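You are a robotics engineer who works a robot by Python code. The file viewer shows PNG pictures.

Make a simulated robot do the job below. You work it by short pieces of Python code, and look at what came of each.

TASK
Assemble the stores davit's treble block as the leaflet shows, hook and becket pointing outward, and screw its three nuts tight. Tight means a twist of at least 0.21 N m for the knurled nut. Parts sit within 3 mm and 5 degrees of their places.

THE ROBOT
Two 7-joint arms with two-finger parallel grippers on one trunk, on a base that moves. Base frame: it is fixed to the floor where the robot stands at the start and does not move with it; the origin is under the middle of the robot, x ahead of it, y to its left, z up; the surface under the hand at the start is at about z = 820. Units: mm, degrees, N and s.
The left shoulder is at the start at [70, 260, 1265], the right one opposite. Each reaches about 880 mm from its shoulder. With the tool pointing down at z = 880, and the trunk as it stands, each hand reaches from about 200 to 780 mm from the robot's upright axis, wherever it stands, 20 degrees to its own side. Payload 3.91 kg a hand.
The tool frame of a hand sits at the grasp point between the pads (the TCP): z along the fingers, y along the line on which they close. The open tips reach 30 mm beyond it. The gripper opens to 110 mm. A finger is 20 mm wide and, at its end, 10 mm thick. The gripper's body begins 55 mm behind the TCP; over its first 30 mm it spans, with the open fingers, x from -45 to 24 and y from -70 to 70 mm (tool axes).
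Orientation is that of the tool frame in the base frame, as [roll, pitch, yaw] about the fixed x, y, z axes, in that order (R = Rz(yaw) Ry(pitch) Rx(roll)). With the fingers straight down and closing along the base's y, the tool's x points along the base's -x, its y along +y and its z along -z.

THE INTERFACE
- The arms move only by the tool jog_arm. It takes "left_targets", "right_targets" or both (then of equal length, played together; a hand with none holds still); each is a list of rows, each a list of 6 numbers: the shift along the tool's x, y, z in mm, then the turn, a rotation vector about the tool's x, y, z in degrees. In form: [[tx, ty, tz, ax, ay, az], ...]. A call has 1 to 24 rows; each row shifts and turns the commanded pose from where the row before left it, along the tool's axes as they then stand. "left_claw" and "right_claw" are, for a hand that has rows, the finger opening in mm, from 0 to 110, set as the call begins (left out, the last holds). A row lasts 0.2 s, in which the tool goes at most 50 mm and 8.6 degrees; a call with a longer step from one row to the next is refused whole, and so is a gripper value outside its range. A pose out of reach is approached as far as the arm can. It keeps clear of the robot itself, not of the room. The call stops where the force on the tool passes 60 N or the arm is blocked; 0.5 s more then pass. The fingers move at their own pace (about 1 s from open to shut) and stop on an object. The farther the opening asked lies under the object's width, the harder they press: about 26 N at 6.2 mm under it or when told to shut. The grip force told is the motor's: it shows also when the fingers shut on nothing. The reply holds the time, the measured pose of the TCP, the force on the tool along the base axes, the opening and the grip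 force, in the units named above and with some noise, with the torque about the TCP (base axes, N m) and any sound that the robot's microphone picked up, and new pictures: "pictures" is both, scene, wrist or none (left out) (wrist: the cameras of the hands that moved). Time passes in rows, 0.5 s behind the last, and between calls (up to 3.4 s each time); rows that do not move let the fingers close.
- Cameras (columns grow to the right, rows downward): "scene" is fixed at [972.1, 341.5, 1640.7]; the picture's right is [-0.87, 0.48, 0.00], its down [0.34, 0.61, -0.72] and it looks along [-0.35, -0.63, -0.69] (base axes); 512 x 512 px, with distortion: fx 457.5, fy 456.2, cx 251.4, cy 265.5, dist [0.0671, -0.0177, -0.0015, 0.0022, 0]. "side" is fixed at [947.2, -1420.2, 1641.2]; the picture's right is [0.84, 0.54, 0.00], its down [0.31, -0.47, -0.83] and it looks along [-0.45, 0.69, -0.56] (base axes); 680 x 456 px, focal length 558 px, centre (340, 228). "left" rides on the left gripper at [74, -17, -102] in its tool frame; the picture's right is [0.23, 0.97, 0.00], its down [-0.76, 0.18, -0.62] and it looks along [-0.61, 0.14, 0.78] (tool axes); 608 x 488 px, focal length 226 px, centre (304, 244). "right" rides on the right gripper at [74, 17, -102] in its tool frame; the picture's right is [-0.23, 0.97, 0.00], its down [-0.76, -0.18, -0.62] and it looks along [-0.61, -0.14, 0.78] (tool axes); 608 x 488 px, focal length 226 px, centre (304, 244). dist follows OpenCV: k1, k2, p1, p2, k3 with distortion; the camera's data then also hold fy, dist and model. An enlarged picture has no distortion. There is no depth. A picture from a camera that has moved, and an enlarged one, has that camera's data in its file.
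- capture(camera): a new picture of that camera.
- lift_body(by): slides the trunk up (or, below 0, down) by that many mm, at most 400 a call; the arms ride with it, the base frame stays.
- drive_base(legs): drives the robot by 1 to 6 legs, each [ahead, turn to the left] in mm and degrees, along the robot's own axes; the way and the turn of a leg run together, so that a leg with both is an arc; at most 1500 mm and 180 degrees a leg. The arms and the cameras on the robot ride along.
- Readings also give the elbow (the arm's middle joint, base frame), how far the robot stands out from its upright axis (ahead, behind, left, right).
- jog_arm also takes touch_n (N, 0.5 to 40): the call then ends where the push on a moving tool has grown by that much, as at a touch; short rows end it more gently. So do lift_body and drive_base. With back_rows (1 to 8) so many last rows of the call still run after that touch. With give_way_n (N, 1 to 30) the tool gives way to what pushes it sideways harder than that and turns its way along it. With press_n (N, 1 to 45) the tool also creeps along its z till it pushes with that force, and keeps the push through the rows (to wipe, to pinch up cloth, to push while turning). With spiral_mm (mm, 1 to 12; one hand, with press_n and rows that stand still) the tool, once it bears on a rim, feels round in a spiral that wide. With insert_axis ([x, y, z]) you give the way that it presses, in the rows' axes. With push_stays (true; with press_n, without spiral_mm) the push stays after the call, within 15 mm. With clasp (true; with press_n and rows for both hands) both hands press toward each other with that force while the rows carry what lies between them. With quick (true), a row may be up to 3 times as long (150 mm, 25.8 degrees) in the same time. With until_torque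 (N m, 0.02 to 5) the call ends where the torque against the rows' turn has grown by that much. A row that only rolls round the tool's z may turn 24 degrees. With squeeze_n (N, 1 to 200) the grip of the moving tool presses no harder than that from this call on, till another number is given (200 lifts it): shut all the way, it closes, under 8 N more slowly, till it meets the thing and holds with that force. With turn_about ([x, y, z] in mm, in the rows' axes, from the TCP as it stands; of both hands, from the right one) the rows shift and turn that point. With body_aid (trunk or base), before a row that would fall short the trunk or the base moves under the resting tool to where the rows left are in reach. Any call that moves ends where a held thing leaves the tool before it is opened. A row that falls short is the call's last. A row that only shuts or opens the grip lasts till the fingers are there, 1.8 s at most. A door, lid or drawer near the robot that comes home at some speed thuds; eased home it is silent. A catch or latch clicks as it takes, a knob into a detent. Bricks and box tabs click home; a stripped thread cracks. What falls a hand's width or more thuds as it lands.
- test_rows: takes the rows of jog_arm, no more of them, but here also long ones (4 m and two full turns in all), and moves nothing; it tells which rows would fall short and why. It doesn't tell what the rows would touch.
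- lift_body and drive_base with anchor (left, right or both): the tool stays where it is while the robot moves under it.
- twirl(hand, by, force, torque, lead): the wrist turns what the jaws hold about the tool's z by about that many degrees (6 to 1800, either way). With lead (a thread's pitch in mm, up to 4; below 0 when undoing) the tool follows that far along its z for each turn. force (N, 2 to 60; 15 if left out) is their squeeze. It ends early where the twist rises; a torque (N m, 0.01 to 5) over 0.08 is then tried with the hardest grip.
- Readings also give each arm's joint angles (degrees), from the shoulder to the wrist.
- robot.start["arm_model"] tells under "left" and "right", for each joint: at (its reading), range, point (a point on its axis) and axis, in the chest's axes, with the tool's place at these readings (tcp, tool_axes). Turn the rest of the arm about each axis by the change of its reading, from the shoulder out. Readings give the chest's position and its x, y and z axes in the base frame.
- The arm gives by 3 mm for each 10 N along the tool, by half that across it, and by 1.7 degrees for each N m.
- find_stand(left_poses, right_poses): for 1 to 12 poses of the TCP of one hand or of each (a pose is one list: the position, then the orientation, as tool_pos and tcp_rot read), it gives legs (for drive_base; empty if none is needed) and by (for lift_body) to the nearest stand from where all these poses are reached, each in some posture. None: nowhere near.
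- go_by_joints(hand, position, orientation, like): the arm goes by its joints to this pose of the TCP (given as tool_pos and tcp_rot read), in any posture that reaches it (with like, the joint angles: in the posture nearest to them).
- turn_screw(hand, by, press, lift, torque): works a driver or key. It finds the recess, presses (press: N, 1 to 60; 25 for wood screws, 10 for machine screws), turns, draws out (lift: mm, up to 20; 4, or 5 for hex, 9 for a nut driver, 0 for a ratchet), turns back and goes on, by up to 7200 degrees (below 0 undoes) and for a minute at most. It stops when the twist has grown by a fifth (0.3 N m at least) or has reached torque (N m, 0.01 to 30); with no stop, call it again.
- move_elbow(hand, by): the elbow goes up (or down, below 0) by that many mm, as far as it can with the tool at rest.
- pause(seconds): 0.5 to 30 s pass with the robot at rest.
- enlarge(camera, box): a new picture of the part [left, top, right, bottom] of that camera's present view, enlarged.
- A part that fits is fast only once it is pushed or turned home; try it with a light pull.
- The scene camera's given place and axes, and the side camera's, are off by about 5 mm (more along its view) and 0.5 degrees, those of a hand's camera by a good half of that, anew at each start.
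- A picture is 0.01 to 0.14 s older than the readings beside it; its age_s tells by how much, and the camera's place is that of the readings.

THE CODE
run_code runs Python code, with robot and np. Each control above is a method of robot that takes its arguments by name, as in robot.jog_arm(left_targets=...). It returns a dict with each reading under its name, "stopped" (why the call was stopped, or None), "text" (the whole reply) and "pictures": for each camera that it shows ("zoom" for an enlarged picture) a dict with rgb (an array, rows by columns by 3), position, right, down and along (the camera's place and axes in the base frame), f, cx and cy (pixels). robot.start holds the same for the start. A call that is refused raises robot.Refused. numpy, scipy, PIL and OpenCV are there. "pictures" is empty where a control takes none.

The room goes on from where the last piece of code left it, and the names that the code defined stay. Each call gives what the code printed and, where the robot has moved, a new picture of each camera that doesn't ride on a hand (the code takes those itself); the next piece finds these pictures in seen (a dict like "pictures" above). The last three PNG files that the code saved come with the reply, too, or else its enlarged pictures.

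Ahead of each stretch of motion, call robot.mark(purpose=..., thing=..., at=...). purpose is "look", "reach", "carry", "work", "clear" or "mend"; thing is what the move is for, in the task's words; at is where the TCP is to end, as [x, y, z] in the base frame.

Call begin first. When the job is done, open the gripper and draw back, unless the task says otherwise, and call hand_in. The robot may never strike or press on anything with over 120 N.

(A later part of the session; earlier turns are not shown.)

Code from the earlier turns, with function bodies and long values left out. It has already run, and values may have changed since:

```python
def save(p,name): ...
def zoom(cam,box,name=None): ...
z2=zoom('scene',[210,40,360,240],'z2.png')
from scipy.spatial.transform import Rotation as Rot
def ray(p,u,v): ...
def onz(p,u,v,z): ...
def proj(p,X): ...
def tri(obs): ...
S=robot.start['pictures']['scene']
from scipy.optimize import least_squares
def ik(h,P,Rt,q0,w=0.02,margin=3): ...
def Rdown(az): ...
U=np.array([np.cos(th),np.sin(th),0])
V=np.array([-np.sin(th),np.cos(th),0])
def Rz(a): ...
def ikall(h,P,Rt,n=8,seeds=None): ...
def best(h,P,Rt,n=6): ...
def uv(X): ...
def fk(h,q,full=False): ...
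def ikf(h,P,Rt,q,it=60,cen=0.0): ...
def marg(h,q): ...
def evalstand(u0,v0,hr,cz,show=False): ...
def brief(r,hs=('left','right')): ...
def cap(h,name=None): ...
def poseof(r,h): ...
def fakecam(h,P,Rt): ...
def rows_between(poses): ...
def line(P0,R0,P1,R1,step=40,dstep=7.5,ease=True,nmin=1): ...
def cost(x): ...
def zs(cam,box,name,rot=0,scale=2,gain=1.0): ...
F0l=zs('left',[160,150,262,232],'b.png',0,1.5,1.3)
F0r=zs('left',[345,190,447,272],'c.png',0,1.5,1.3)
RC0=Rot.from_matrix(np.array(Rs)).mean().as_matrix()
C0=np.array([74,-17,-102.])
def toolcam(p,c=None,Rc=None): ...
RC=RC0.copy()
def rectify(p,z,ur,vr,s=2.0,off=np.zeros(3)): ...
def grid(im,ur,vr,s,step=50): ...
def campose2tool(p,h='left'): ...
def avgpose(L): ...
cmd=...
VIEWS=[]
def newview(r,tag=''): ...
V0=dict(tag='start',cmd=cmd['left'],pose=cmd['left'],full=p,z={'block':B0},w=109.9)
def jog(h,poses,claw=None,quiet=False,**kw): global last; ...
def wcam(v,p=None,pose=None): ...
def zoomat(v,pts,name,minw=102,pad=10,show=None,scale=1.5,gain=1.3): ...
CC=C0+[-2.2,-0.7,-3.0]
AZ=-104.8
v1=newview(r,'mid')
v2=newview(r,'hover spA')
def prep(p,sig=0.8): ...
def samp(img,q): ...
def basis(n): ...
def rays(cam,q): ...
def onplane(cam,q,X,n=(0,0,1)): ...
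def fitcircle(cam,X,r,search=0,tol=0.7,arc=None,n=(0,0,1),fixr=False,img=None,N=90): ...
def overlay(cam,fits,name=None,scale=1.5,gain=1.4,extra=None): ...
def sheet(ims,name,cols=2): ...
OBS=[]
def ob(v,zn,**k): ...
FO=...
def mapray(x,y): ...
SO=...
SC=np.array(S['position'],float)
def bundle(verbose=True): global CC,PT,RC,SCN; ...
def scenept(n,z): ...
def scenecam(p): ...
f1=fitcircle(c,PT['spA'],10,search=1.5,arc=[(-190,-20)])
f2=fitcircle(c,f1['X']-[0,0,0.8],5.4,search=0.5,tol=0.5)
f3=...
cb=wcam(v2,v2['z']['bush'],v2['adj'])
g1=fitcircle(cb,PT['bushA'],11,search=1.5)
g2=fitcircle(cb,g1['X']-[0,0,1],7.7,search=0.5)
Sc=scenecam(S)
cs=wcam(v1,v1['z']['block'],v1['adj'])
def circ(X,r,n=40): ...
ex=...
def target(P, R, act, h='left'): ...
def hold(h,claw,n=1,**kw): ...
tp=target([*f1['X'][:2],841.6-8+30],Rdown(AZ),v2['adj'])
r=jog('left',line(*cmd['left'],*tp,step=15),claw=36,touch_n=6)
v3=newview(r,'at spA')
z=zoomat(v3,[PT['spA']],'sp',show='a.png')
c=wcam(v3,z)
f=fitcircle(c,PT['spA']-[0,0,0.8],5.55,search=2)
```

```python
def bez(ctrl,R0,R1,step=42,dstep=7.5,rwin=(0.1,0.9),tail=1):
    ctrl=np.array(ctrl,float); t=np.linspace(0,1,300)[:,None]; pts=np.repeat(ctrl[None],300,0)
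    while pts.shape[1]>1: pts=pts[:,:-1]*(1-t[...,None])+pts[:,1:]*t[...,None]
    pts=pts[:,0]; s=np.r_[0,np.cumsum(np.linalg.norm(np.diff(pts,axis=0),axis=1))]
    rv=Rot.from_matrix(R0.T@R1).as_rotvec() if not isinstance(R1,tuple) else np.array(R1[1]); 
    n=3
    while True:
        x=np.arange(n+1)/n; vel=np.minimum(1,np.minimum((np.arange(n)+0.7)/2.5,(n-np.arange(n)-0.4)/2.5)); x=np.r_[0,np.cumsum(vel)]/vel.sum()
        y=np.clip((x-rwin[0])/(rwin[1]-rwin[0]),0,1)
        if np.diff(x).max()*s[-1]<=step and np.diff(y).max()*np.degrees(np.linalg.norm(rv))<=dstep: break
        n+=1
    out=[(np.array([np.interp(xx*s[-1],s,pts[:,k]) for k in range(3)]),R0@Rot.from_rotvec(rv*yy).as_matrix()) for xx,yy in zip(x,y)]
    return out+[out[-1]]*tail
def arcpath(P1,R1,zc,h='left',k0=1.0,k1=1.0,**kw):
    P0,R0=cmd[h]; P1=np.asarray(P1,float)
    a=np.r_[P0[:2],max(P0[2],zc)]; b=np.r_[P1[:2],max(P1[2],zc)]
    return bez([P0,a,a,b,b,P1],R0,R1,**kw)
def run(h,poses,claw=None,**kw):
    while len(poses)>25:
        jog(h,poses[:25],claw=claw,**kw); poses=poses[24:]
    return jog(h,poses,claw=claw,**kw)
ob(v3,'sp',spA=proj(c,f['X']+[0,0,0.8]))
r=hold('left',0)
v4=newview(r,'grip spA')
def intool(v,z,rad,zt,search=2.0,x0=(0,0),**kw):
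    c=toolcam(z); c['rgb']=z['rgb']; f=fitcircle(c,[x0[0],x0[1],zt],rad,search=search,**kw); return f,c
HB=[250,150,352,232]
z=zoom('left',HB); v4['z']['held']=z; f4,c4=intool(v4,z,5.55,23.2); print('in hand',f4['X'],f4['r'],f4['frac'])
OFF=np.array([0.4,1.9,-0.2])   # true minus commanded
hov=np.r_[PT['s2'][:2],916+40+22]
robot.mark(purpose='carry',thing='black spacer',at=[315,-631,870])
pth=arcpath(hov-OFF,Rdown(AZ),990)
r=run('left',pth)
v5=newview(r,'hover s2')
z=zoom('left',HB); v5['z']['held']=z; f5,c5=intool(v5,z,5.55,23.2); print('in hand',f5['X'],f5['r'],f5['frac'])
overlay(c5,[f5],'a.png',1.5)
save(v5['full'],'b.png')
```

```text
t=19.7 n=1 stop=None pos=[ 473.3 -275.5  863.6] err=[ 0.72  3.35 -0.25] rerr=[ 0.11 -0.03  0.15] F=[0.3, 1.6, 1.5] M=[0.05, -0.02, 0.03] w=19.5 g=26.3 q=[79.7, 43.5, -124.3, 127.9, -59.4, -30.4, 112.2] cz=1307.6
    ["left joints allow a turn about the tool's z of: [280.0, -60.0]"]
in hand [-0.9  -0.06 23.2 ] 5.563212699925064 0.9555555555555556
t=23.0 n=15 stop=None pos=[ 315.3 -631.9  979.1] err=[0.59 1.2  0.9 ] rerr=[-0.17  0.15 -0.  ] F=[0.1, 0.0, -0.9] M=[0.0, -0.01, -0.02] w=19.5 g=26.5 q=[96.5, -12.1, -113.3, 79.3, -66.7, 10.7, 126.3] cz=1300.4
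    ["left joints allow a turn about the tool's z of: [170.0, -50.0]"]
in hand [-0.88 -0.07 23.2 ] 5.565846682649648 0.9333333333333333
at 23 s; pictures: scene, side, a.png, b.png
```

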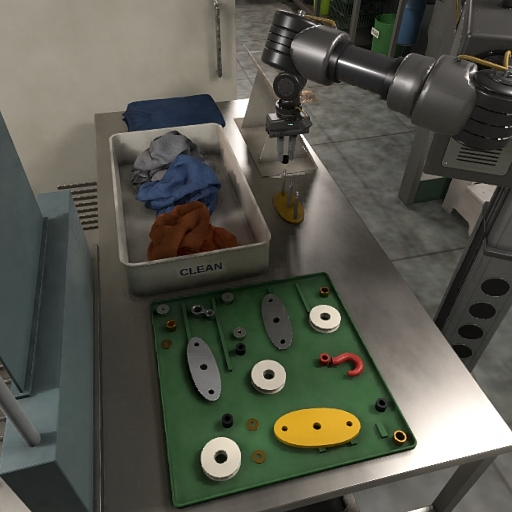

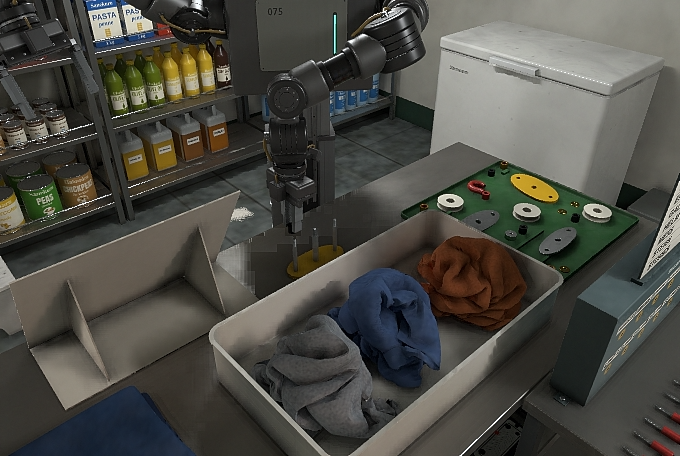

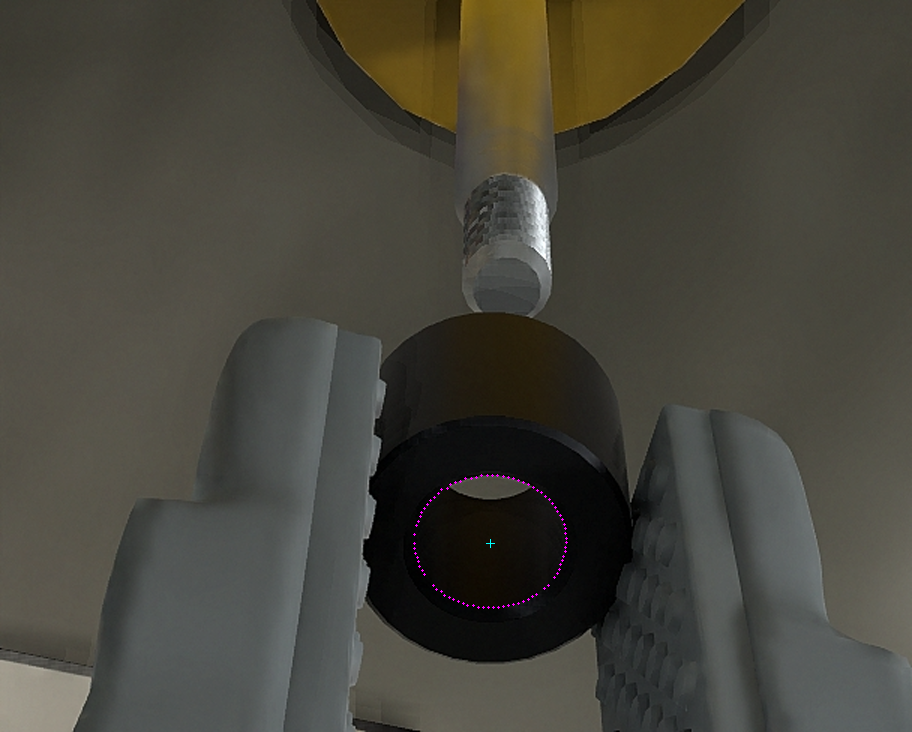

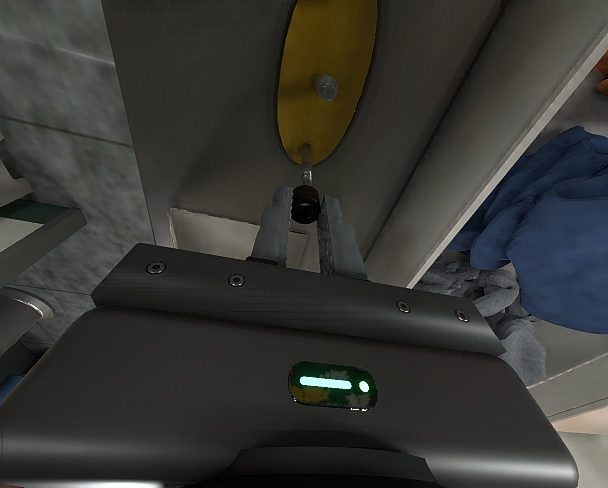

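```python
z1_=zoomat(v5,[PT['s1']],'s1')
ca=wcam(v5,v5['z']['held']); cb=wcam(v5,z1_)
fa=fitcircle(ca,[*PT['s2'][:2],916],2.85,search=2,tol=0.4); fb=fitcircle(cb,[*PT['s1'][:2],916],2.85,search=2,tol=0.4)
print(fa['X'],fa['r'],fa['frac'],fb['X'],fb['r'],fb['frac'],np.linalg.norm(fa['X']-fb['X']))
zo=zoom('left',[200,0,420,177]); v5['z']['block']=zo
sheet([overlay(ca,[fa],None,1),overlay(cb,[fb],None,1)],'a.png'); overlay(wcam(v5,zo),[],'b.png',1.5)
```

```text
[ 316.14 -631.04  916.  ] 2.973401324490249 0.6777777777777778 [ 331.79 -572.65  916.  ] 2.983420543668039 0.9888888888888889 60.441427036523876
at 23 s; pictures: a.png, b.png
```

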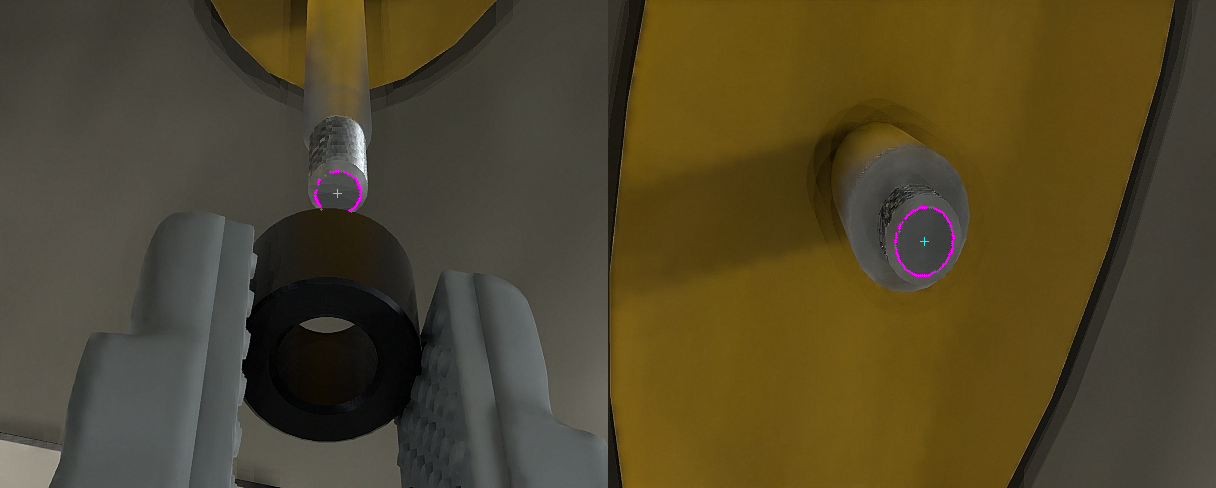

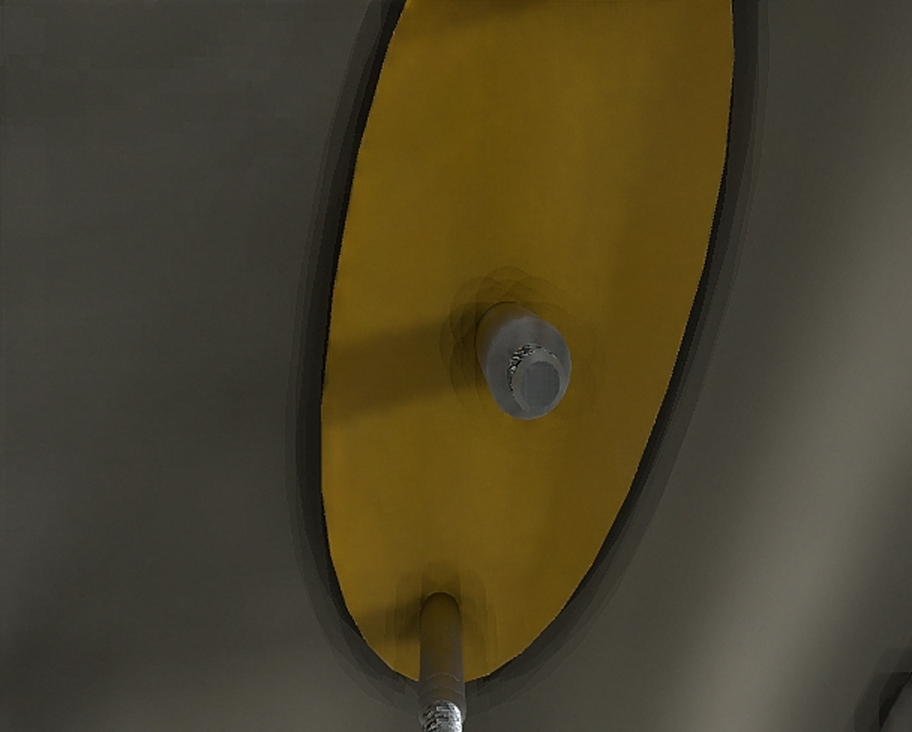

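```python
ob(v5,'held',s2=proj(ca,fa['X'])); ob(v5,'s1',s1=proj(cb,fb['X']))
bundle()
f5,c5=intool(v5,v5['z']['held'],5.55,23.2); print('in hand',f5['X'],f5['r'])
fbm=fitcircle(c5,f5['X']+[0,0,16.3],10.45,tol=1,arc=[(-60,60)],fixr=True); print('bottom',fbm['X'],fbm['frac'])
Pa_,Ra_=v5['adj']; print('adj',Pa_,'cmd',cmd['left'][0],'tilt',np.degrees(Rot.from_matrix(Ra_@Rdown(AZ).T).as_rotvec()))
print('part axis now',Pa_+Ra_@f5['X'],'stud',PT['s2'])
```

```text
mount [-0.89 -1.39 -3.64 -0.39  0.14 -0.31] sd [0.51 0.44 0.63 0.14 0.13 0.08] pad 0.7159176596457789 9.935216393739868 scene [-2.22 -6.36  0.9   0.06  0.38 -0.15] rms 0.4627510383582194 max 2.7384987105610463
[[ 0.01 -0.07  0.02 -0.   -0.    0.01]
 [-0.04  0.28 -0.05  0.01 -0.01 -0.01]
 [ 0.37 -0.51  0.2  -0.02  0.    0.01]
 [-0.14  0.35 -0.2   0.    0.   -0.  ]
 [-0.17 -0.02  0.02 -0.    0.    0.01]]
bk_l [ 738.65 -323.68  841.01] [ 794.53 -138.14]
bk_s [ 718.34 -300.41  841.79] [ 769.26 -120.39]
bushA [ 448.1  -232.01  842.14] [ 490.51 -118.43]
bushC [ 807.87 -312.73  841.82] [ 859.15 -111.  ]
nutA [ 659.24 -327.33  837.39] [ 718.29 -160.63]
nutB [ 683.96 -221.52  837.45] [717.06 -51.97]
nutC [ 807.07 -365.9   837.28] [ 871.05 -162.82]
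pA_c [ 594.56 -213.3   835.62] [628.27 -65.33]
pA_e [ 576.17 -270.33  836.71] [ 624.03 -125.09]
s0 [ 346.92 -514.74  917.04] [ 459.69 -417.13]
s1 [ 331.48 -572.74  916.31] [ 458.53 -477.14]
s2 [ 316.01 -631.01  916.36] [ 457.41 -537.41]
spA [ 473.05 -276.9   842.48] [ 525.44 -156.07]
washC [ 833.83 -276.95  826.91] [875.83 -70.05]
in hand [-0.87 -0.12 23.2 ] 5.56633110220976
bottom [-0.71 -0.13 39.5 ] 1.0
adj [ 314.87 -632.19  979.11] cmd [ 314.71 -633.1   978.2 ] tilt [-0.15  0.14  0.07]
part axis now [ 314.48 -633.06  955.91] stud [ 316.01 -631.01  916.36]
at 23 s; pictures: none, as the robot has not moved
```

```python
def descend(Pend,Rend,act,zal,h='left',step=12,**kw):
    # line up while sinking to TCP height zal, then straight down to Pend (true poses)
    Pe,Re=target(Pend,Rend,act,h); Pm_=Pe+[0,0,zal-Pend[2]]
    a=line(*cmd[h],Pm_,Re,step=step/2,ease=False,nmin=2); b=line(Pm_,Re,Pe,Re,step=step,ease=False)
    return jog(h,a+b[1:],**kw)
Rg=Rdown(AZ); Pend=np.r_[PT['s2'][:2],828.3+40+1]-np.r_[(Rg@np.array([-0.8,-0.12,0]))[:2],0]
r=descend(Pend,Rg,v5['adj'],916.4+40+10,touch_n=5)
v6=newview(r,'seat s2')
z=zoom('left',[220,110,400,254]); v6['z']['held']=z; overlay(wcam(v6,z),[],'a.png',1.5)
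```

```text
t=28.4 n=12 stop=stopped in row 12 (left hand): the force on the tool changed by as much as was asked; the commanded pose now lies on the row's line, as far along as the tool got pos=[ 316.5 -631.4  867.4] err=[ 0.32 -0.22 -0.99] rerr=[ 0.18 -0.16 -0.03] F=[0.1, 1.1, -0.5] M=[0.05, 0.0, 0.04] w=19.5 g=26.0 q=[84.6, -15.3, -121.9, 68.2, -60.0, 6.1, 120.5] cz=1299.3
    ["left joints allow a turn about the tool's z of: [110.0, -70.0]", "stopped in row 12 (left hand): the force on the tool changed by as much as was asked; the commanded pose now lies on the row's line, as far along as the tool got"]
at 28 s; pictures: scene, side, a.png
```

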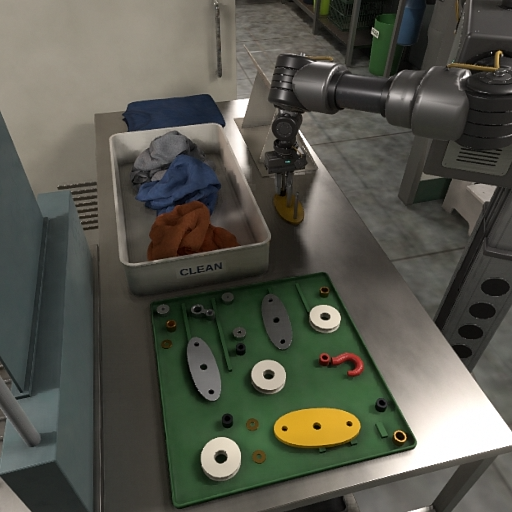

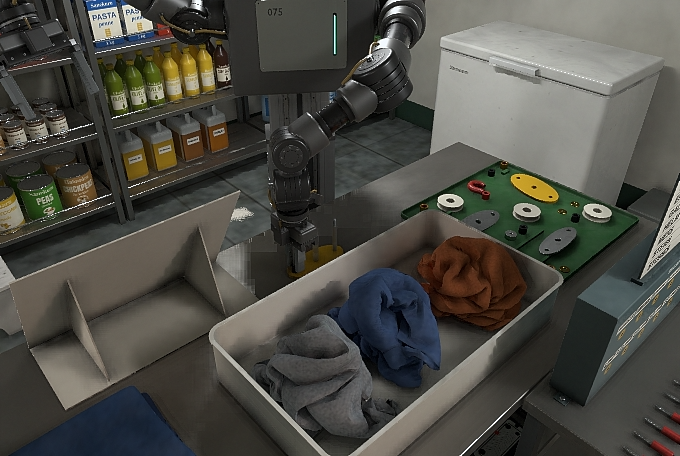

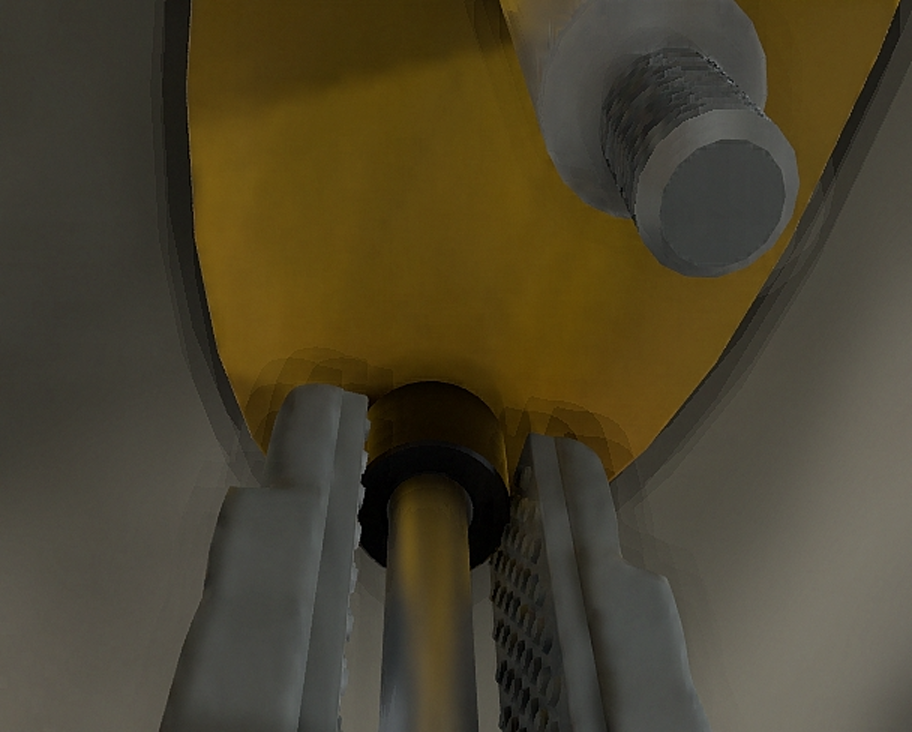

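```python
def flow(P1,R1,zc,up0=None,dn1=None,h='left',step=44,dstep=7.8,tail=1,rv=None,via=None,slow=3.0):
    P0,R0=cmd[h]; P1=np.asarray(P1,float)
    up0=P0[2] if up0 is None else max(up0,P0[2]); dn1=P1[2] if dn1 is None else max(dn1,P1[2])
    A=np.r_[P0[:2],up0]; B=np.r_[P1[:2],dn1]; a=np.r_[P0[:2],max(zc,up0)]; b=np.r_[P1[:2],max(zc,dn1)]
    ctrl=np.array([A,a,a*0.85+b*0.15]+([] if via is None else [via,via])+[a*0.15+b*0.85,b,B]); t=np.linspace(0,1,300)[:,None]; pts=np.repeat(ctrl[None],300,0)
    while pts.shape[1]>1: pts=pts[:,:-1]*(1-t[...,None])+pts[:,1:]*t[...,None]
    pts=np.r_[np.linspace(P0,A,40),pts[:,0],np.linspace(B,P1,40)]
    ds=np.linalg.norm(np.diff(pts,axis=0),axis=1)+1e-9; s=np.r_[0,np.cumsum(ds)]
    y=np.clip((s-s[40])/(s[339]-s[40]),0,1)
    rv=Rot.from_matrix(R0.T@R1).as_rotvec() if rv is None else np.asarray(rv); ang=np.degrees(np.linalg.norm(rv))
    # rows needed per piece: limited by shift, by turn, and slower near both ends and the corners
    vmax=np.minimum(step,np.minimum(np.sqrt(8**2+2*13*s),np.sqrt(3**2+2*(26/slow)*(s[-1]-s))))
    cost=np.maximum(ds/(0.5*(vmax[1:]+vmax[:-1])),np.diff(y)*ang/dstep); T=np.r_[0,np.cumsum(cost)]
    n=int(np.ceil(T[-1])); tt=np.linspace(0,T[-1],n+1)
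    out=[(np.array([np.interp(x,T,pts[:,k]) for k in range(3)]),R0@Rot.from_rotvec(rv*np.interp(x,T,y)).as_matrix()) for x in tt]
    return out+[out[-1]]*tail
def note_off(v,w=0.5):
    global OFF
    OFF=(1-w)*OFF+w*(v['pose'][0]-cmd['left'][0])
def resync(v):  # after a touch stop only the height of the commanded pose is new
    P,R=cmd['left']; cmd['left']=(np.r_[P[:2],v['pose'][0][2]-0.3],R)
resync(v6); print(cmd['left'][0],v6['pose'][0])
OFF=np.array([0.4,1.3,0.2])
robot.mark(purpose='clear',thing='black spacer',at=[316,-631,960])
r=hold('left',38)
robot.mark(purpose='reach',thing='bronze bush',at=[448,-232,863])
pth=flow(np.array([448.0,-232.4,863.0])-OFF,Rdown(AZ),1000,up0=955,dn1=890); print(len(pth))
r=run('left',pth)
v7=newview(r,'at bushA'); note_off(v7); print(v7['pose'][0])
z=zoom('left',HB); v7['z']['held']=z; f,c=intool(v7,z,7.55,v7['pose'][0][2]-841); print('in tool',f['X'],f['r'],f['frac']); overlay(c,[f],'a.png')
```

```text
[ 316.18 -631.18  868.34] [ 316.94 -631.59  868.64]
t=28.9 n=1 stop=None pos=[ 315.9 -631.5  866.2] err=[-0.28 -0.32 -2.14] rerr=[ 0.21 -0.06 -0.03] F=[0.4, -0.1, -0.5] M=[0.01, 0.01, 0.04] w=37.8 g=0.1 q=[84.4, -15.4, -122.0, 67.7, -60.0, 6.2, 120.2] cz=1299.3
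    ["left joints allow a turn about the tool's z of: [110.0, -70.0]"]
20
t=32.4 n=19 stop=None pos=[ 425.  -310.3  977.3] err=[-22.6 -76.6 114.5] rerr=[0.15 0.17 0.1 ] F=[0.4, 0.3, -0.1] M=[-0.05, -0.03, -0.05] w=37.8 g=0.1 q=[112.1, 17.9, -146.7, 143.9, -40.3, -21.2, 138.8] cz=1304.3
    ['left hand out of reach, approached as far as the arm can: row 12 (row 12: joint 3, 4 at its end (1 is at the shoulder); short by 11.0 mm and 0.0 degrees)', "left joints allow a turn about the tool's z of: [310.0, -30.0]"]
[ 423.99 -311.1   978.72]
in tool [ -1.48  -0.64 137.72] 7.373620703900417 0.06666666666666667
at 32 s; pictures: scene, side, a.png
```

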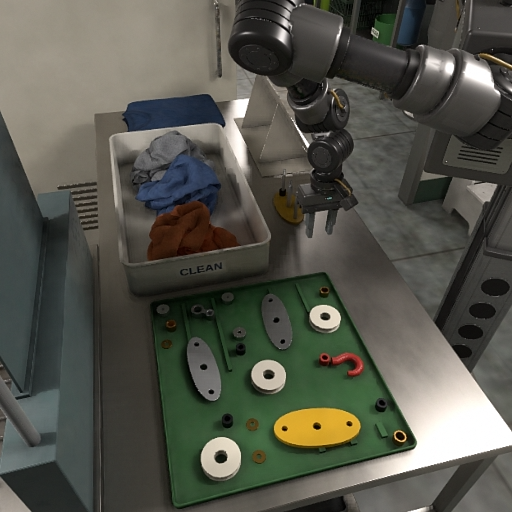

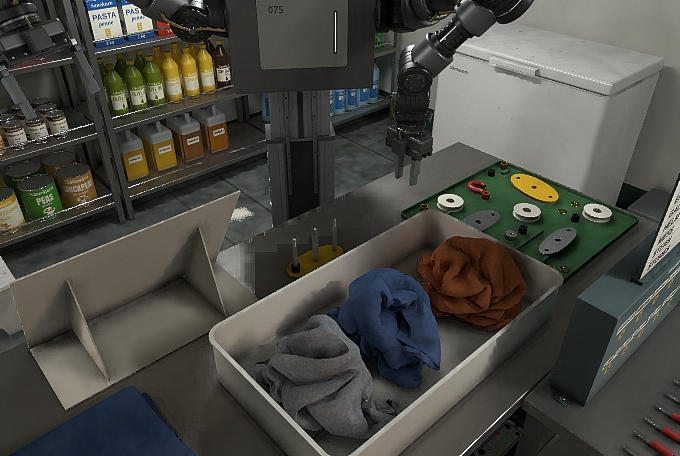

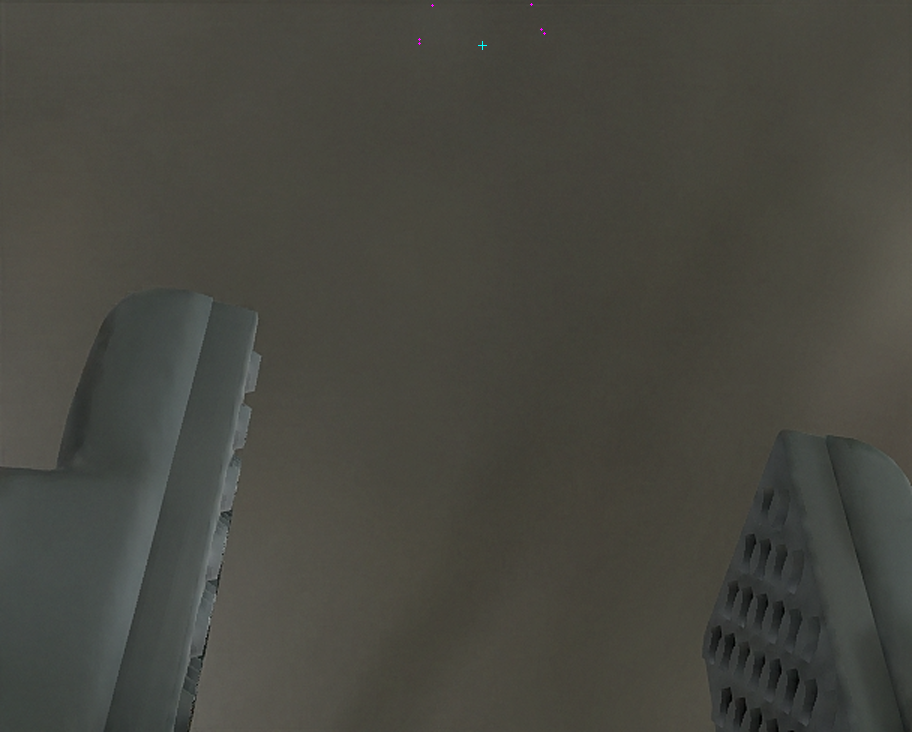

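```python
OFF=np.array([0.4,1.0,0.0])
print(pth[11][0],pth[12][0],pth[13][0],v7['pose'][0])
cmd['left']=(v7['pose'][0]-OFF,cmd['left'][1])
def test(poses,h='left'):
    rows=rows_between(poses)
    if len(rows)>24:  # merge pairs, as a test may have long rows
        k=int(np.ceil(len(rows)/24)); rows=rows_between(poses[::k]+[poses[-1]]) if len(poses[::k])<=24 else rows_between(poses[::k+1]+[poses[-1]])
    t=robot.test_rows(**{h+'_targets':rows})['text']; return t.strip()=='every row is in reach',t
pth=bez([cmd['left'][0],[445,-290,935],[448,-240,930],np.array([448,-232.4,895])-OFF],cmd['left'][1],Rdown(AZ))
print(test(pth),len(pth))
```

```text
[ 412.31 -340.44  987.64] [ 425.15 -301.59  979.38] [ 437.22 -265.09  963.42] [ 423.99 -311.1   978.72]
(True, 'every row is in reach') 8
at 32 s; pictures: scene, side
```

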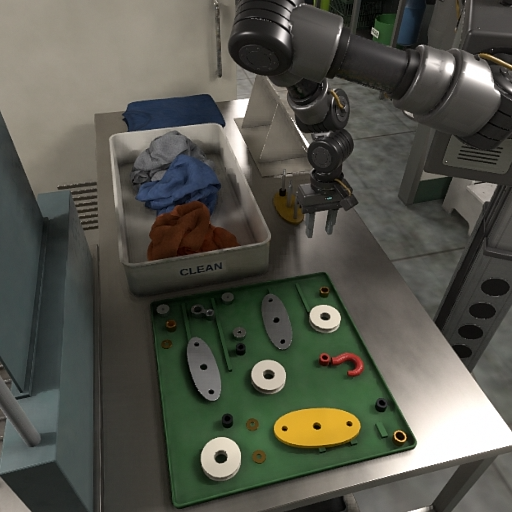

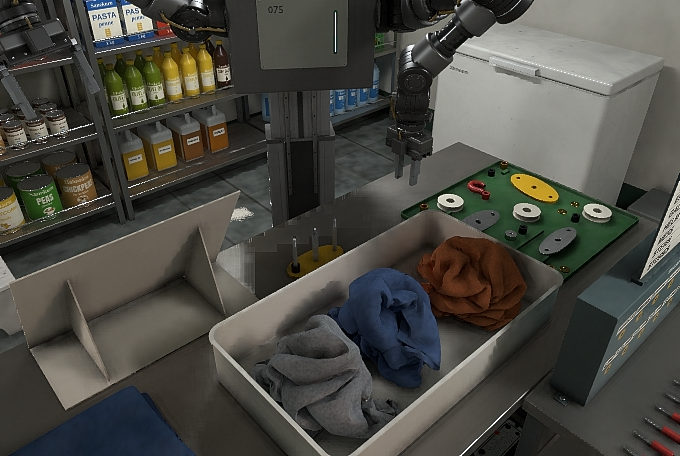

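```python
r=run('left',pth)
v7=newview(r,'hover bushA'); print(v7['pose'][0],v7['pose'][0]-cmd['left'][0])
z=zoomat(v7,[PT['bushA']],'p'); c=wcam(v7,z); f=fitcircle(c,PT['bushA']-[0,0,1],7.55,search=3); print(f['X'],f['r'],f['frac']); overlay(c,[f],'a.png'); save(v7['full'],'b.png')
```

```text
t=34.1 n=7 stop=None pos=[ 446.4 -230.   895.6] err=[-1.2  3.4  0.6] rerr=[-0.02  0.32 -0.1 ] F=[0.7, 0.1, 0.2] M=[0.01, 0.0, 0.02] w=37.8 g=0.1 q=[86.8, 43.2, -132.9, 141.9, -60.0, -35.4, 123.6] cz=1298.2
    ["left joints allow a turn about the tool's z of: [290.0, -50.0]"]
[ 445.66 -230.8   896.85] [-1.94  2.6   1.85]
[ 446.92 -231.49  841.14] 7.550222608621599 1.0
at 34 s; pictures: scene, side, a.png, b.png
```

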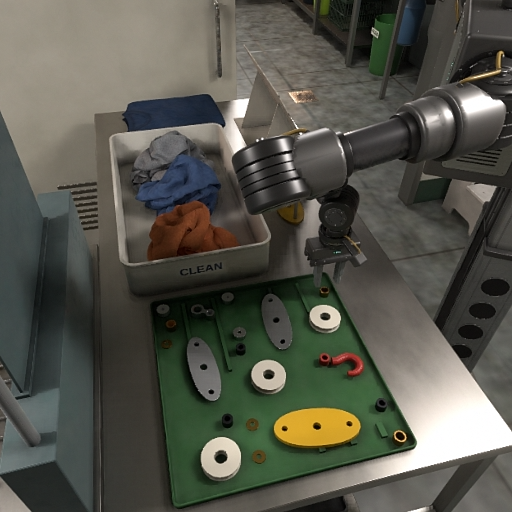

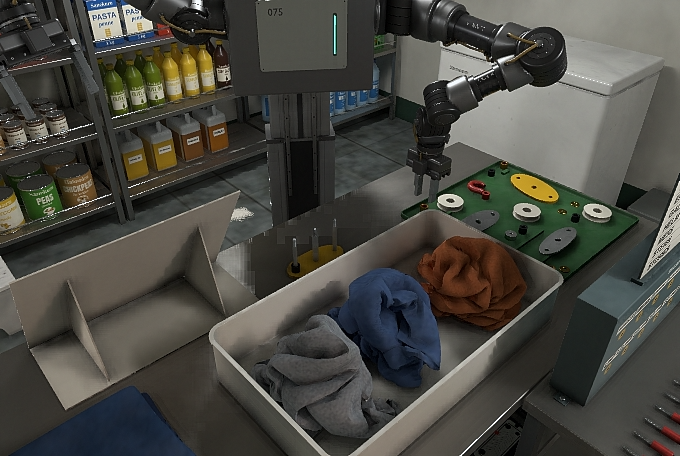

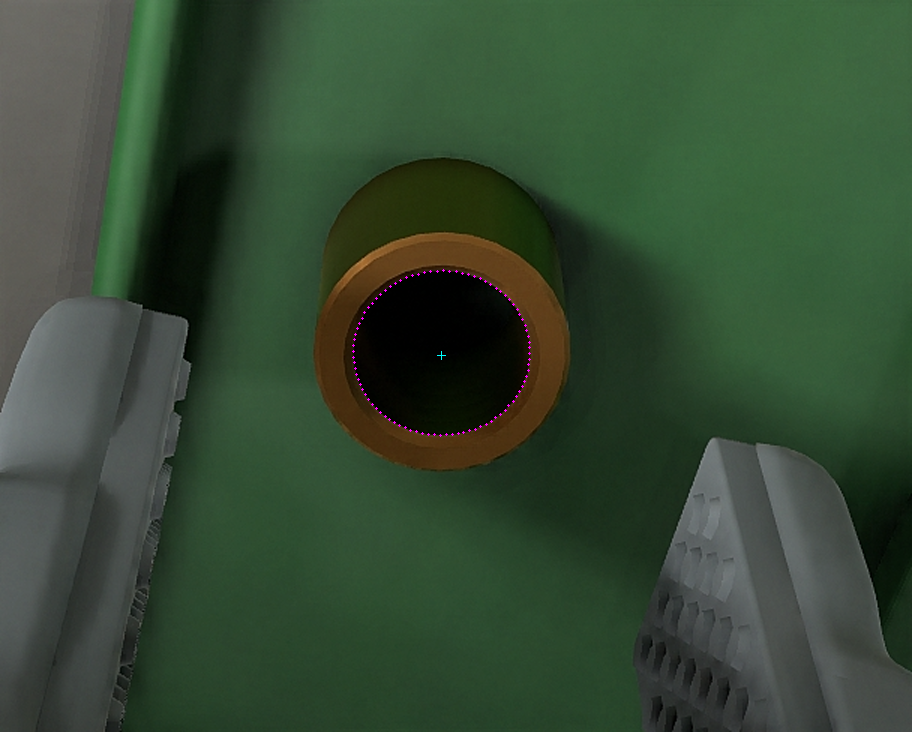

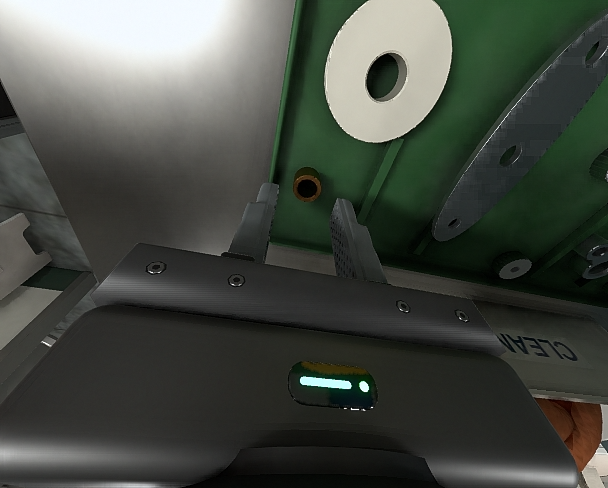

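```python
ob(v7,'p',bushA=proj(c,f['X']+[0,0,1]))
v7['z']['sheave']=zoom('left',[300,0,480,145]); v7['z']['plate']=zoom('left',[420,30,608,181]); v7['z']['plate2']=zoom('left',[420,130,560,242])
cs=wcam(v7,v7['z']['sheave']); Xs=scenept('sheaveA',840.5)
fs=fitcircle(cs,Xs,35,search=4,arc=[(150,360)]); fh=fitcircle(cs,fs['X'],12,search=1,tol=1.0); print(Xs,fs['X'],fs['r'],fs['frac'],fh['X'],fh['r'],fh['frac']); overlay(cs,[fs,fh],'b.png',gain=1)
OFF=np.array([-1.5,2.3,1.3])
tp=target([*f['X'][:2],842.1-8.3+30],Rdown(AZ),v7['pose'])
r=jog('left',line(*cmd['left'],*tp,step=12),claw=31,touch_n=6)
if r['stopped'] is None:
    r=hold('left',0)
    v8=newview(r,'grip bushA'); z=zoom('left',HB); v8['z']['held']=z; f8,c8=intool(v8,z,7.55,v8['pose'][0][2]-841.1); print('in tool',f8['X'],f8['r'],f8['frac'],v8['pose'][0]-cmd['left'][0]); overlay(c8,[f8],'a.png')
    hov=np.r_[PT['s1'][:2],916+40+22]
    pth=flow(hov-OFF,Rdown(AZ),940,up0=880,via=[440,-400,960]); print(test(pth),len(pth)); print(np.array([p[0] for p in pth]))
```

```text
[ 494.   -165.65  840.5 ] [ 493.9  -164.47  840.5 ] 34.854625502649654 0.9038461538461539 [ 493.8  -164.35  840.5 ] 11.413449280166072 1.0
t=35.8 n=4 stop=None pos=[ 446.9 -232.6  864.1] err=[-1.97  1.49  2.15] rerr=[ 0.02  0.11 -0.09] F=[0.2, -0.4, 0.4] M=[0.01, 0.03, 0.0] w=30.8 g=0.1 q=[77.4, 45.7, -125.6, 136.8, -62.8, -37.9, 118.4] cz=1297.7
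    ["left joints allow a turn about the tool's z of: [290.0, -50.0]"]
t=36.6 n=1 stop=None pos=[ 446.9 -232.7  864. ] err=[-1.97  1.39  2.05] rerr=[-0.1   0.03  0.41] F=[0.9, -0.6, 0.0] M=[-0.01, 0.02, 0.0] w=20.1 g=25.8 q=[77.4, 45.7, -125.6, 136.8, -62.7, -37.9, 118.8] cz=1297.7
    ["left joints allow a turn about the tool's z of: [290.0, -50.0]"]
in tool [ 0.98 -0.1  23.28] 7.540265097047742 1.0 [-1.    1.04  2.43]
(True, 'every row is in reach') 15
[[ 448.87 -234.09  861.95]
 [ 448.87 -234.09  876.13]
 [ 447.76 -238.32  902.31]
 [ 443.26 -266.02  928.53]
 [ 438.35 -306.56  942.73]
 [ 431.86 -348.52  951.24]
 [ 421.6  -390.16  957.29]
 [ 406.88 -430.61  962.09]
 [ 388.61 -469.67  966.21]
 [ 369.63 -505.38  969.78]
 [ 354.05 -533.62  972.56]
 [ 342.73 -554.64  974.63]
 [ 335.81 -568.5   976.02]
 [ 332.98 -575.04  976.7 ]
 [ 332.98 -575.04  976.7 ]]
at 37 s; pictures: scene, side, b.png, a.png
```

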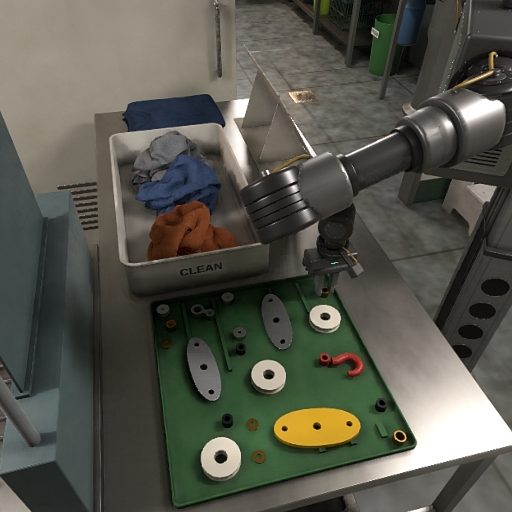

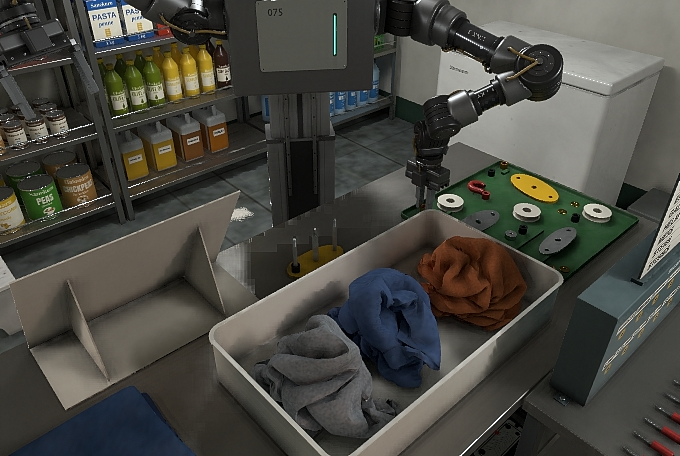

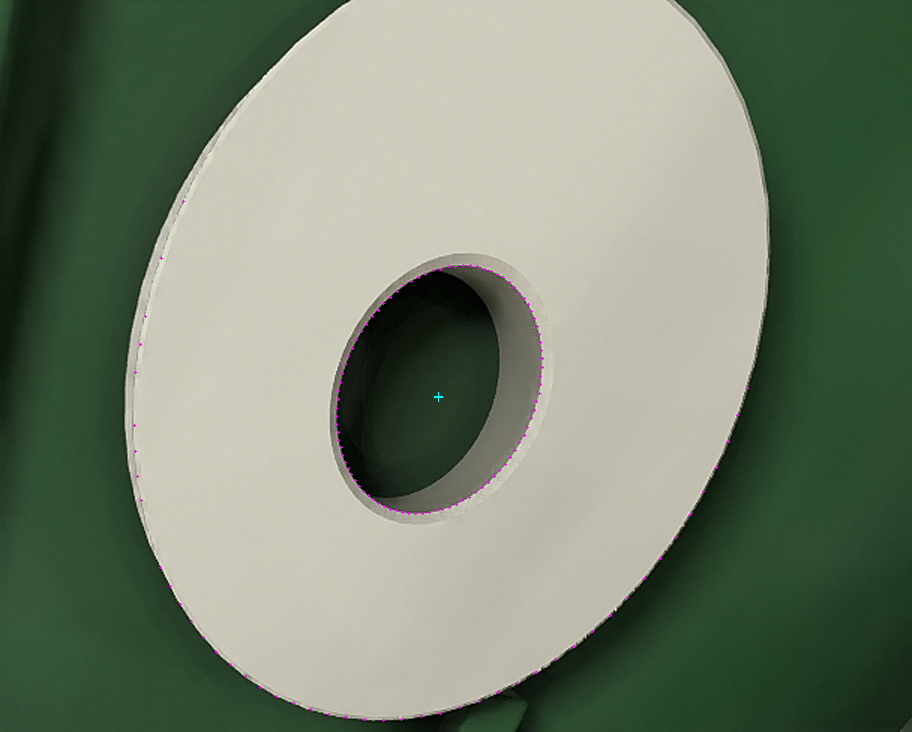

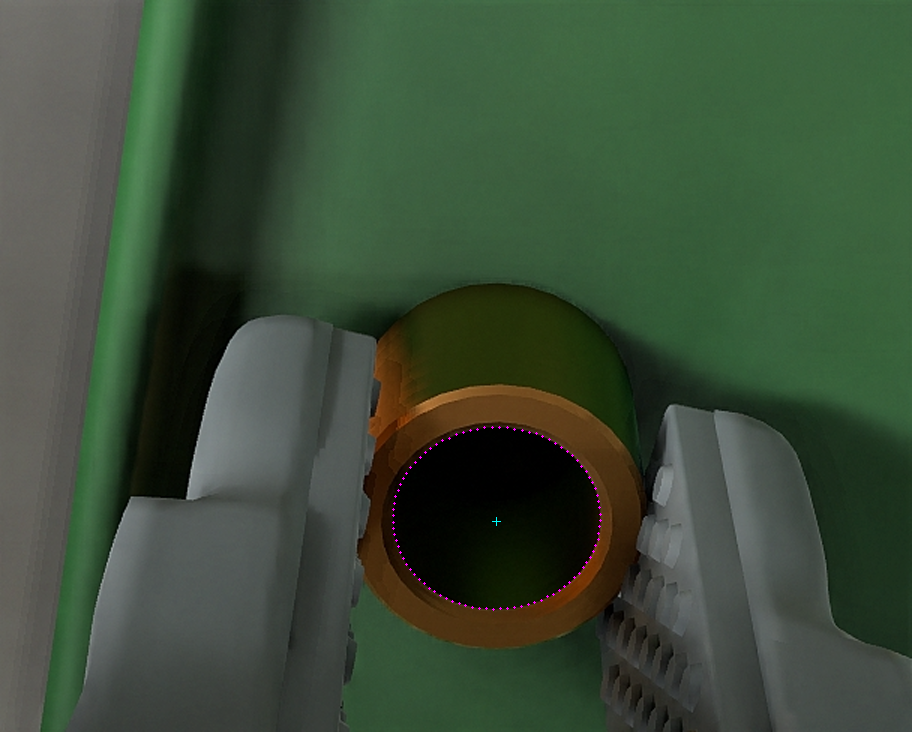

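```python
SP=60.0; ZT=916.5
BLK=dict(c=PT['s1'].copy(),d=(PT['s0']-PT['s2'])*[1,1,0]/np.linalg.norm((PT['s0']-PT['s2'])[:2]))
def stud(i): return np.r_[(BLK['c']+BLK['d']*SP*(1-i))[:2],ZT]
def meas_tips(v,idx,arcs={},show='b.png',search=2.5):
    out={};ims=[]
    for i in idx:
        z=zoomat(v,[stud(i)],f's{i}'); c=wcam(v,z); f=fitcircle(c,stud(i),2.97,search=search,tol=0.35,arc=arcs.get(i))
        ims.append(overlay(c,[f],None,1))
        if f is None: print('tip',i,'none'); continue
        print('tip',i,f['X'],'r',round(f['r'],2),'frac',round(f['frac'],2),'d',f['X']-stud(i)); out[i]=f; f['px']=proj(c,f['X']); f['o']=c['position']
    if show: sheet(ims,show)
    return out
def solve_tips(T,wz=0.7):
    # tips in the frame of this view's pose reading; the known spacing fixes their depth
    ii=sorted(T); o=T[ii[0]]['o']
    if len(ii)>=2:
        span=SP*(ii[-1]-ii[0]); k=span/np.linalg.norm(T[ii[0]]['X']-T[ii[-1]]['X']); k=1+(k-1)*wz
    else: k=1
    Xs={i:o+(T[i]['X']-o)*k for i in ii}
    d=BLK['d'] if len(ii)<2 else (Xs[ii[0]]-Xs[ii[-1]])/np.linalg.norm(Xs[ii[0]]-Xs[ii[-1]])
    c=np.mean([Xs[i]-d*SP*(1-i) for i in ii],0)
    print('block here',c,'az',round(np.degrees(np.arctan2(d[1],d[0])),2),'k',round(k,4)); return c,d
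robot.mark(purpose='carry',thing='bronze bush',at=[331.5,-572.7,869])
r=run('left',pth)
v9=newview(r,'hover s1'); print(v9['pose'][0]-cmd['left'][0])
z=zoom('left',HB); v9['z']['held']=z; f9,c9=intool(v9,z,7.55,23.2); print('in tool',f9['X'],f9['r'],f9['frac']); overlay(c9,[f9],'a.png')
T=meas_tips(v9,[0,1]); cb_,db_=solve_tips(T)
```

```text
t=39.6 n=14 stop=None pos=[ 332.  -575.2  978.1] err=[-0.98 -0.16  1.4 ] rerr=[ 0.07 -0.12 -0.2 ] F=[0.1, -0.6, 0.3] M=[0.0, -0.01, 0.04] w=20.1 g=25.7 q=[94.5, -3.4, -109.7, 94.4, -69.9, 3.0, 131.3] cz=1305.8
    ["left joints allow a turn about the tool's z of: [320.0, -40.0]"]
[-0.1  -0.92  2.06]
in tool [ 1.02 -0.11 23.2 ] 7.557190816410102 0.9666666666666667
tip 0 [ 346.88 -515.29  916.5 ] r 2.97 frac 0.98 d [-0.02 -0.54  0.  ]
tip 1 [ 332.62 -570.79  916.5 ] r 2.89 frac 0.5 d [1.14 1.95 0.  ]
block here [ 332.48 -573.49  910.95] az 75.59 k 1.033
at 40 s; pictures: scene, side, a.png, b.png
```

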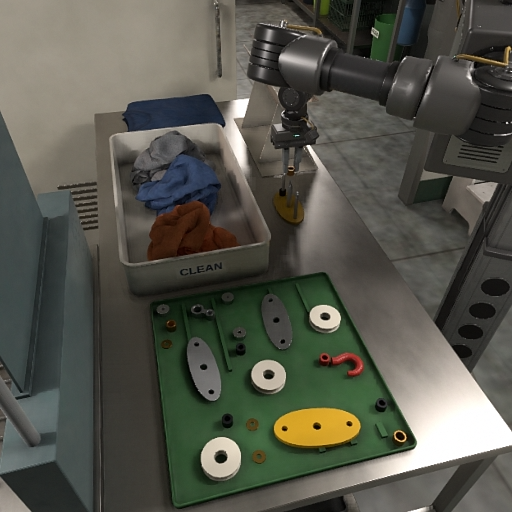

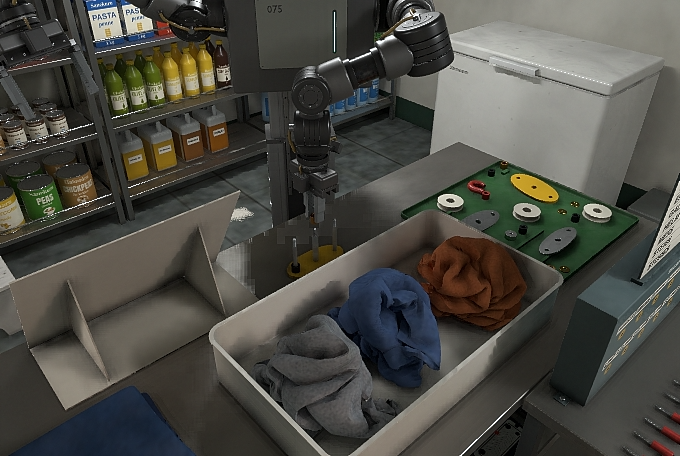

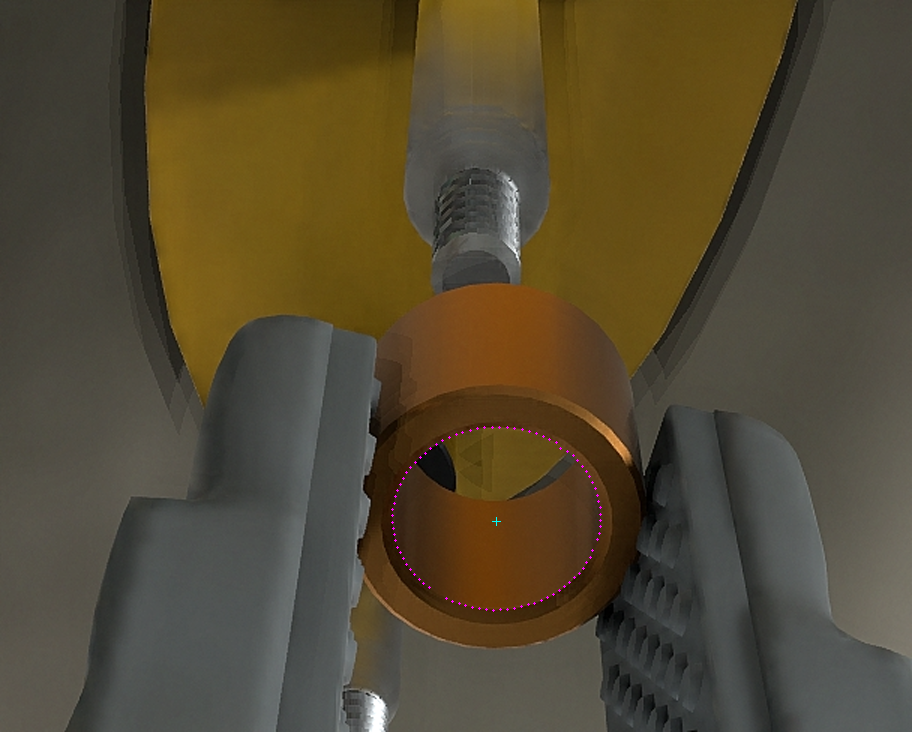

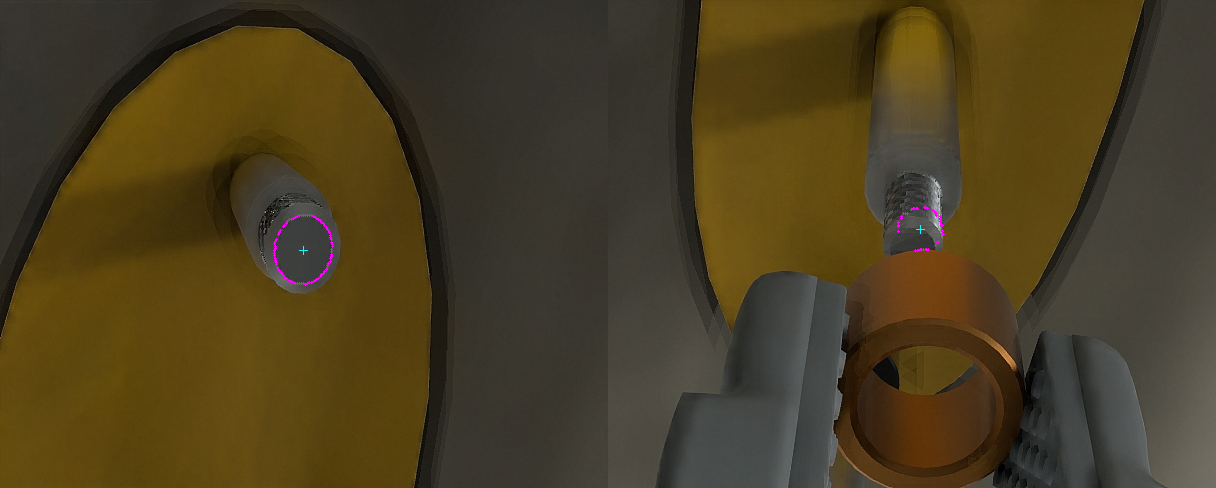

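```python
def meas_tips(v,idx,arcs={},show='b.png',search=2.5):
    out={};ims=[];sh=np.zeros(3)
    for i in idx:
        z=zoomat(v,[stud(i)],f's{i}'); c=wcam(v,z)
        f=fitcircle(c,stud(i)+sh,2.97,search=search if not out else 0.9,tol=0.3,arc=arcs.get(i),fixr=i in arcs)
        ims.append(overlay(c,[f],None,1))
        if f is None: print('tip',i,'none'); continue
        print('tip',i,f['X'],'r',round(f['r'],2),'frac',round(f['frac'],2),'d',f['X']-stud(i)); out[i]=f; f['px']=proj(c,f['X']); f['o']=c['position']; sh=f['X']-stud(i)
    if show: sheet(ims,show)
    return out
T=meas_tips(v9,[0,1],arcs={1:[(0,150)]}); cb_,db_=solve_tips(T)
def insert(v,Xs,off,zb,seat,R=None,gap=1.0,touch=5,clear=8,**kw):
    # Xs: stud tip as seen in view v; off: bore's xy in the tool; zb: tool z of the part's underside; seat: height it comes to rest on
    R=Rdown(AZ) if R is None else R
    Pend=np.r_[Xs[:2]-(R@np.r_[off[:2],0])[:2],Xs[2]-ZT+seat+zb+gap]
    print('shift',Pend-v['pose'][0])
    return descend(Pend,R,v['pose'],Xs[2]+zb+clear,touch_n=touch,**kw)
assert np.linalg.norm(cb_-stud(1))<1.8
r=insert(v9,cb_,f9['X'],40,828.3,gap=1.5)
v10=newview(r,'seat s1'); z=zoom('left',[220,110,400,254]); overlay(wcam(v10,z),[],'a.png',1.5)
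```

```text
tip 0 [ 346.88 -515.29  916.5 ] r 2.97 frac 0.97 d [-0.01 -0.54  0.  ]
tip 1 [ 331.52 -573.55  916.5 ] r 2.97 frac 0.95 d [ 0.04 -0.81  0.  ]
block here [ 331.54 -573.31  916.98] az 75.23 k 0.9971
shift [  -1.49    1.63 -108.48]
t=44.5 n=11 stop=None pos=[ 330.2 -574.8  869.3] err=[-1.29 -1.4   1.08] rerr=[ 0.21 -0.19 -0.3 ] F=[-1.4, 0.5, -1.1] M=[0.0, 0.01, 0.0] w=20.1 g=25.7 q=[83.2, -6.1, -117.8, 84.1, -62.5, -4.1, 124.7] cz=1305.8
    ["left joints allow a turn about the tool's z of: [310.0, -50.0]"]
at 45 s; pictures: scene, side, b.png, a.png
```

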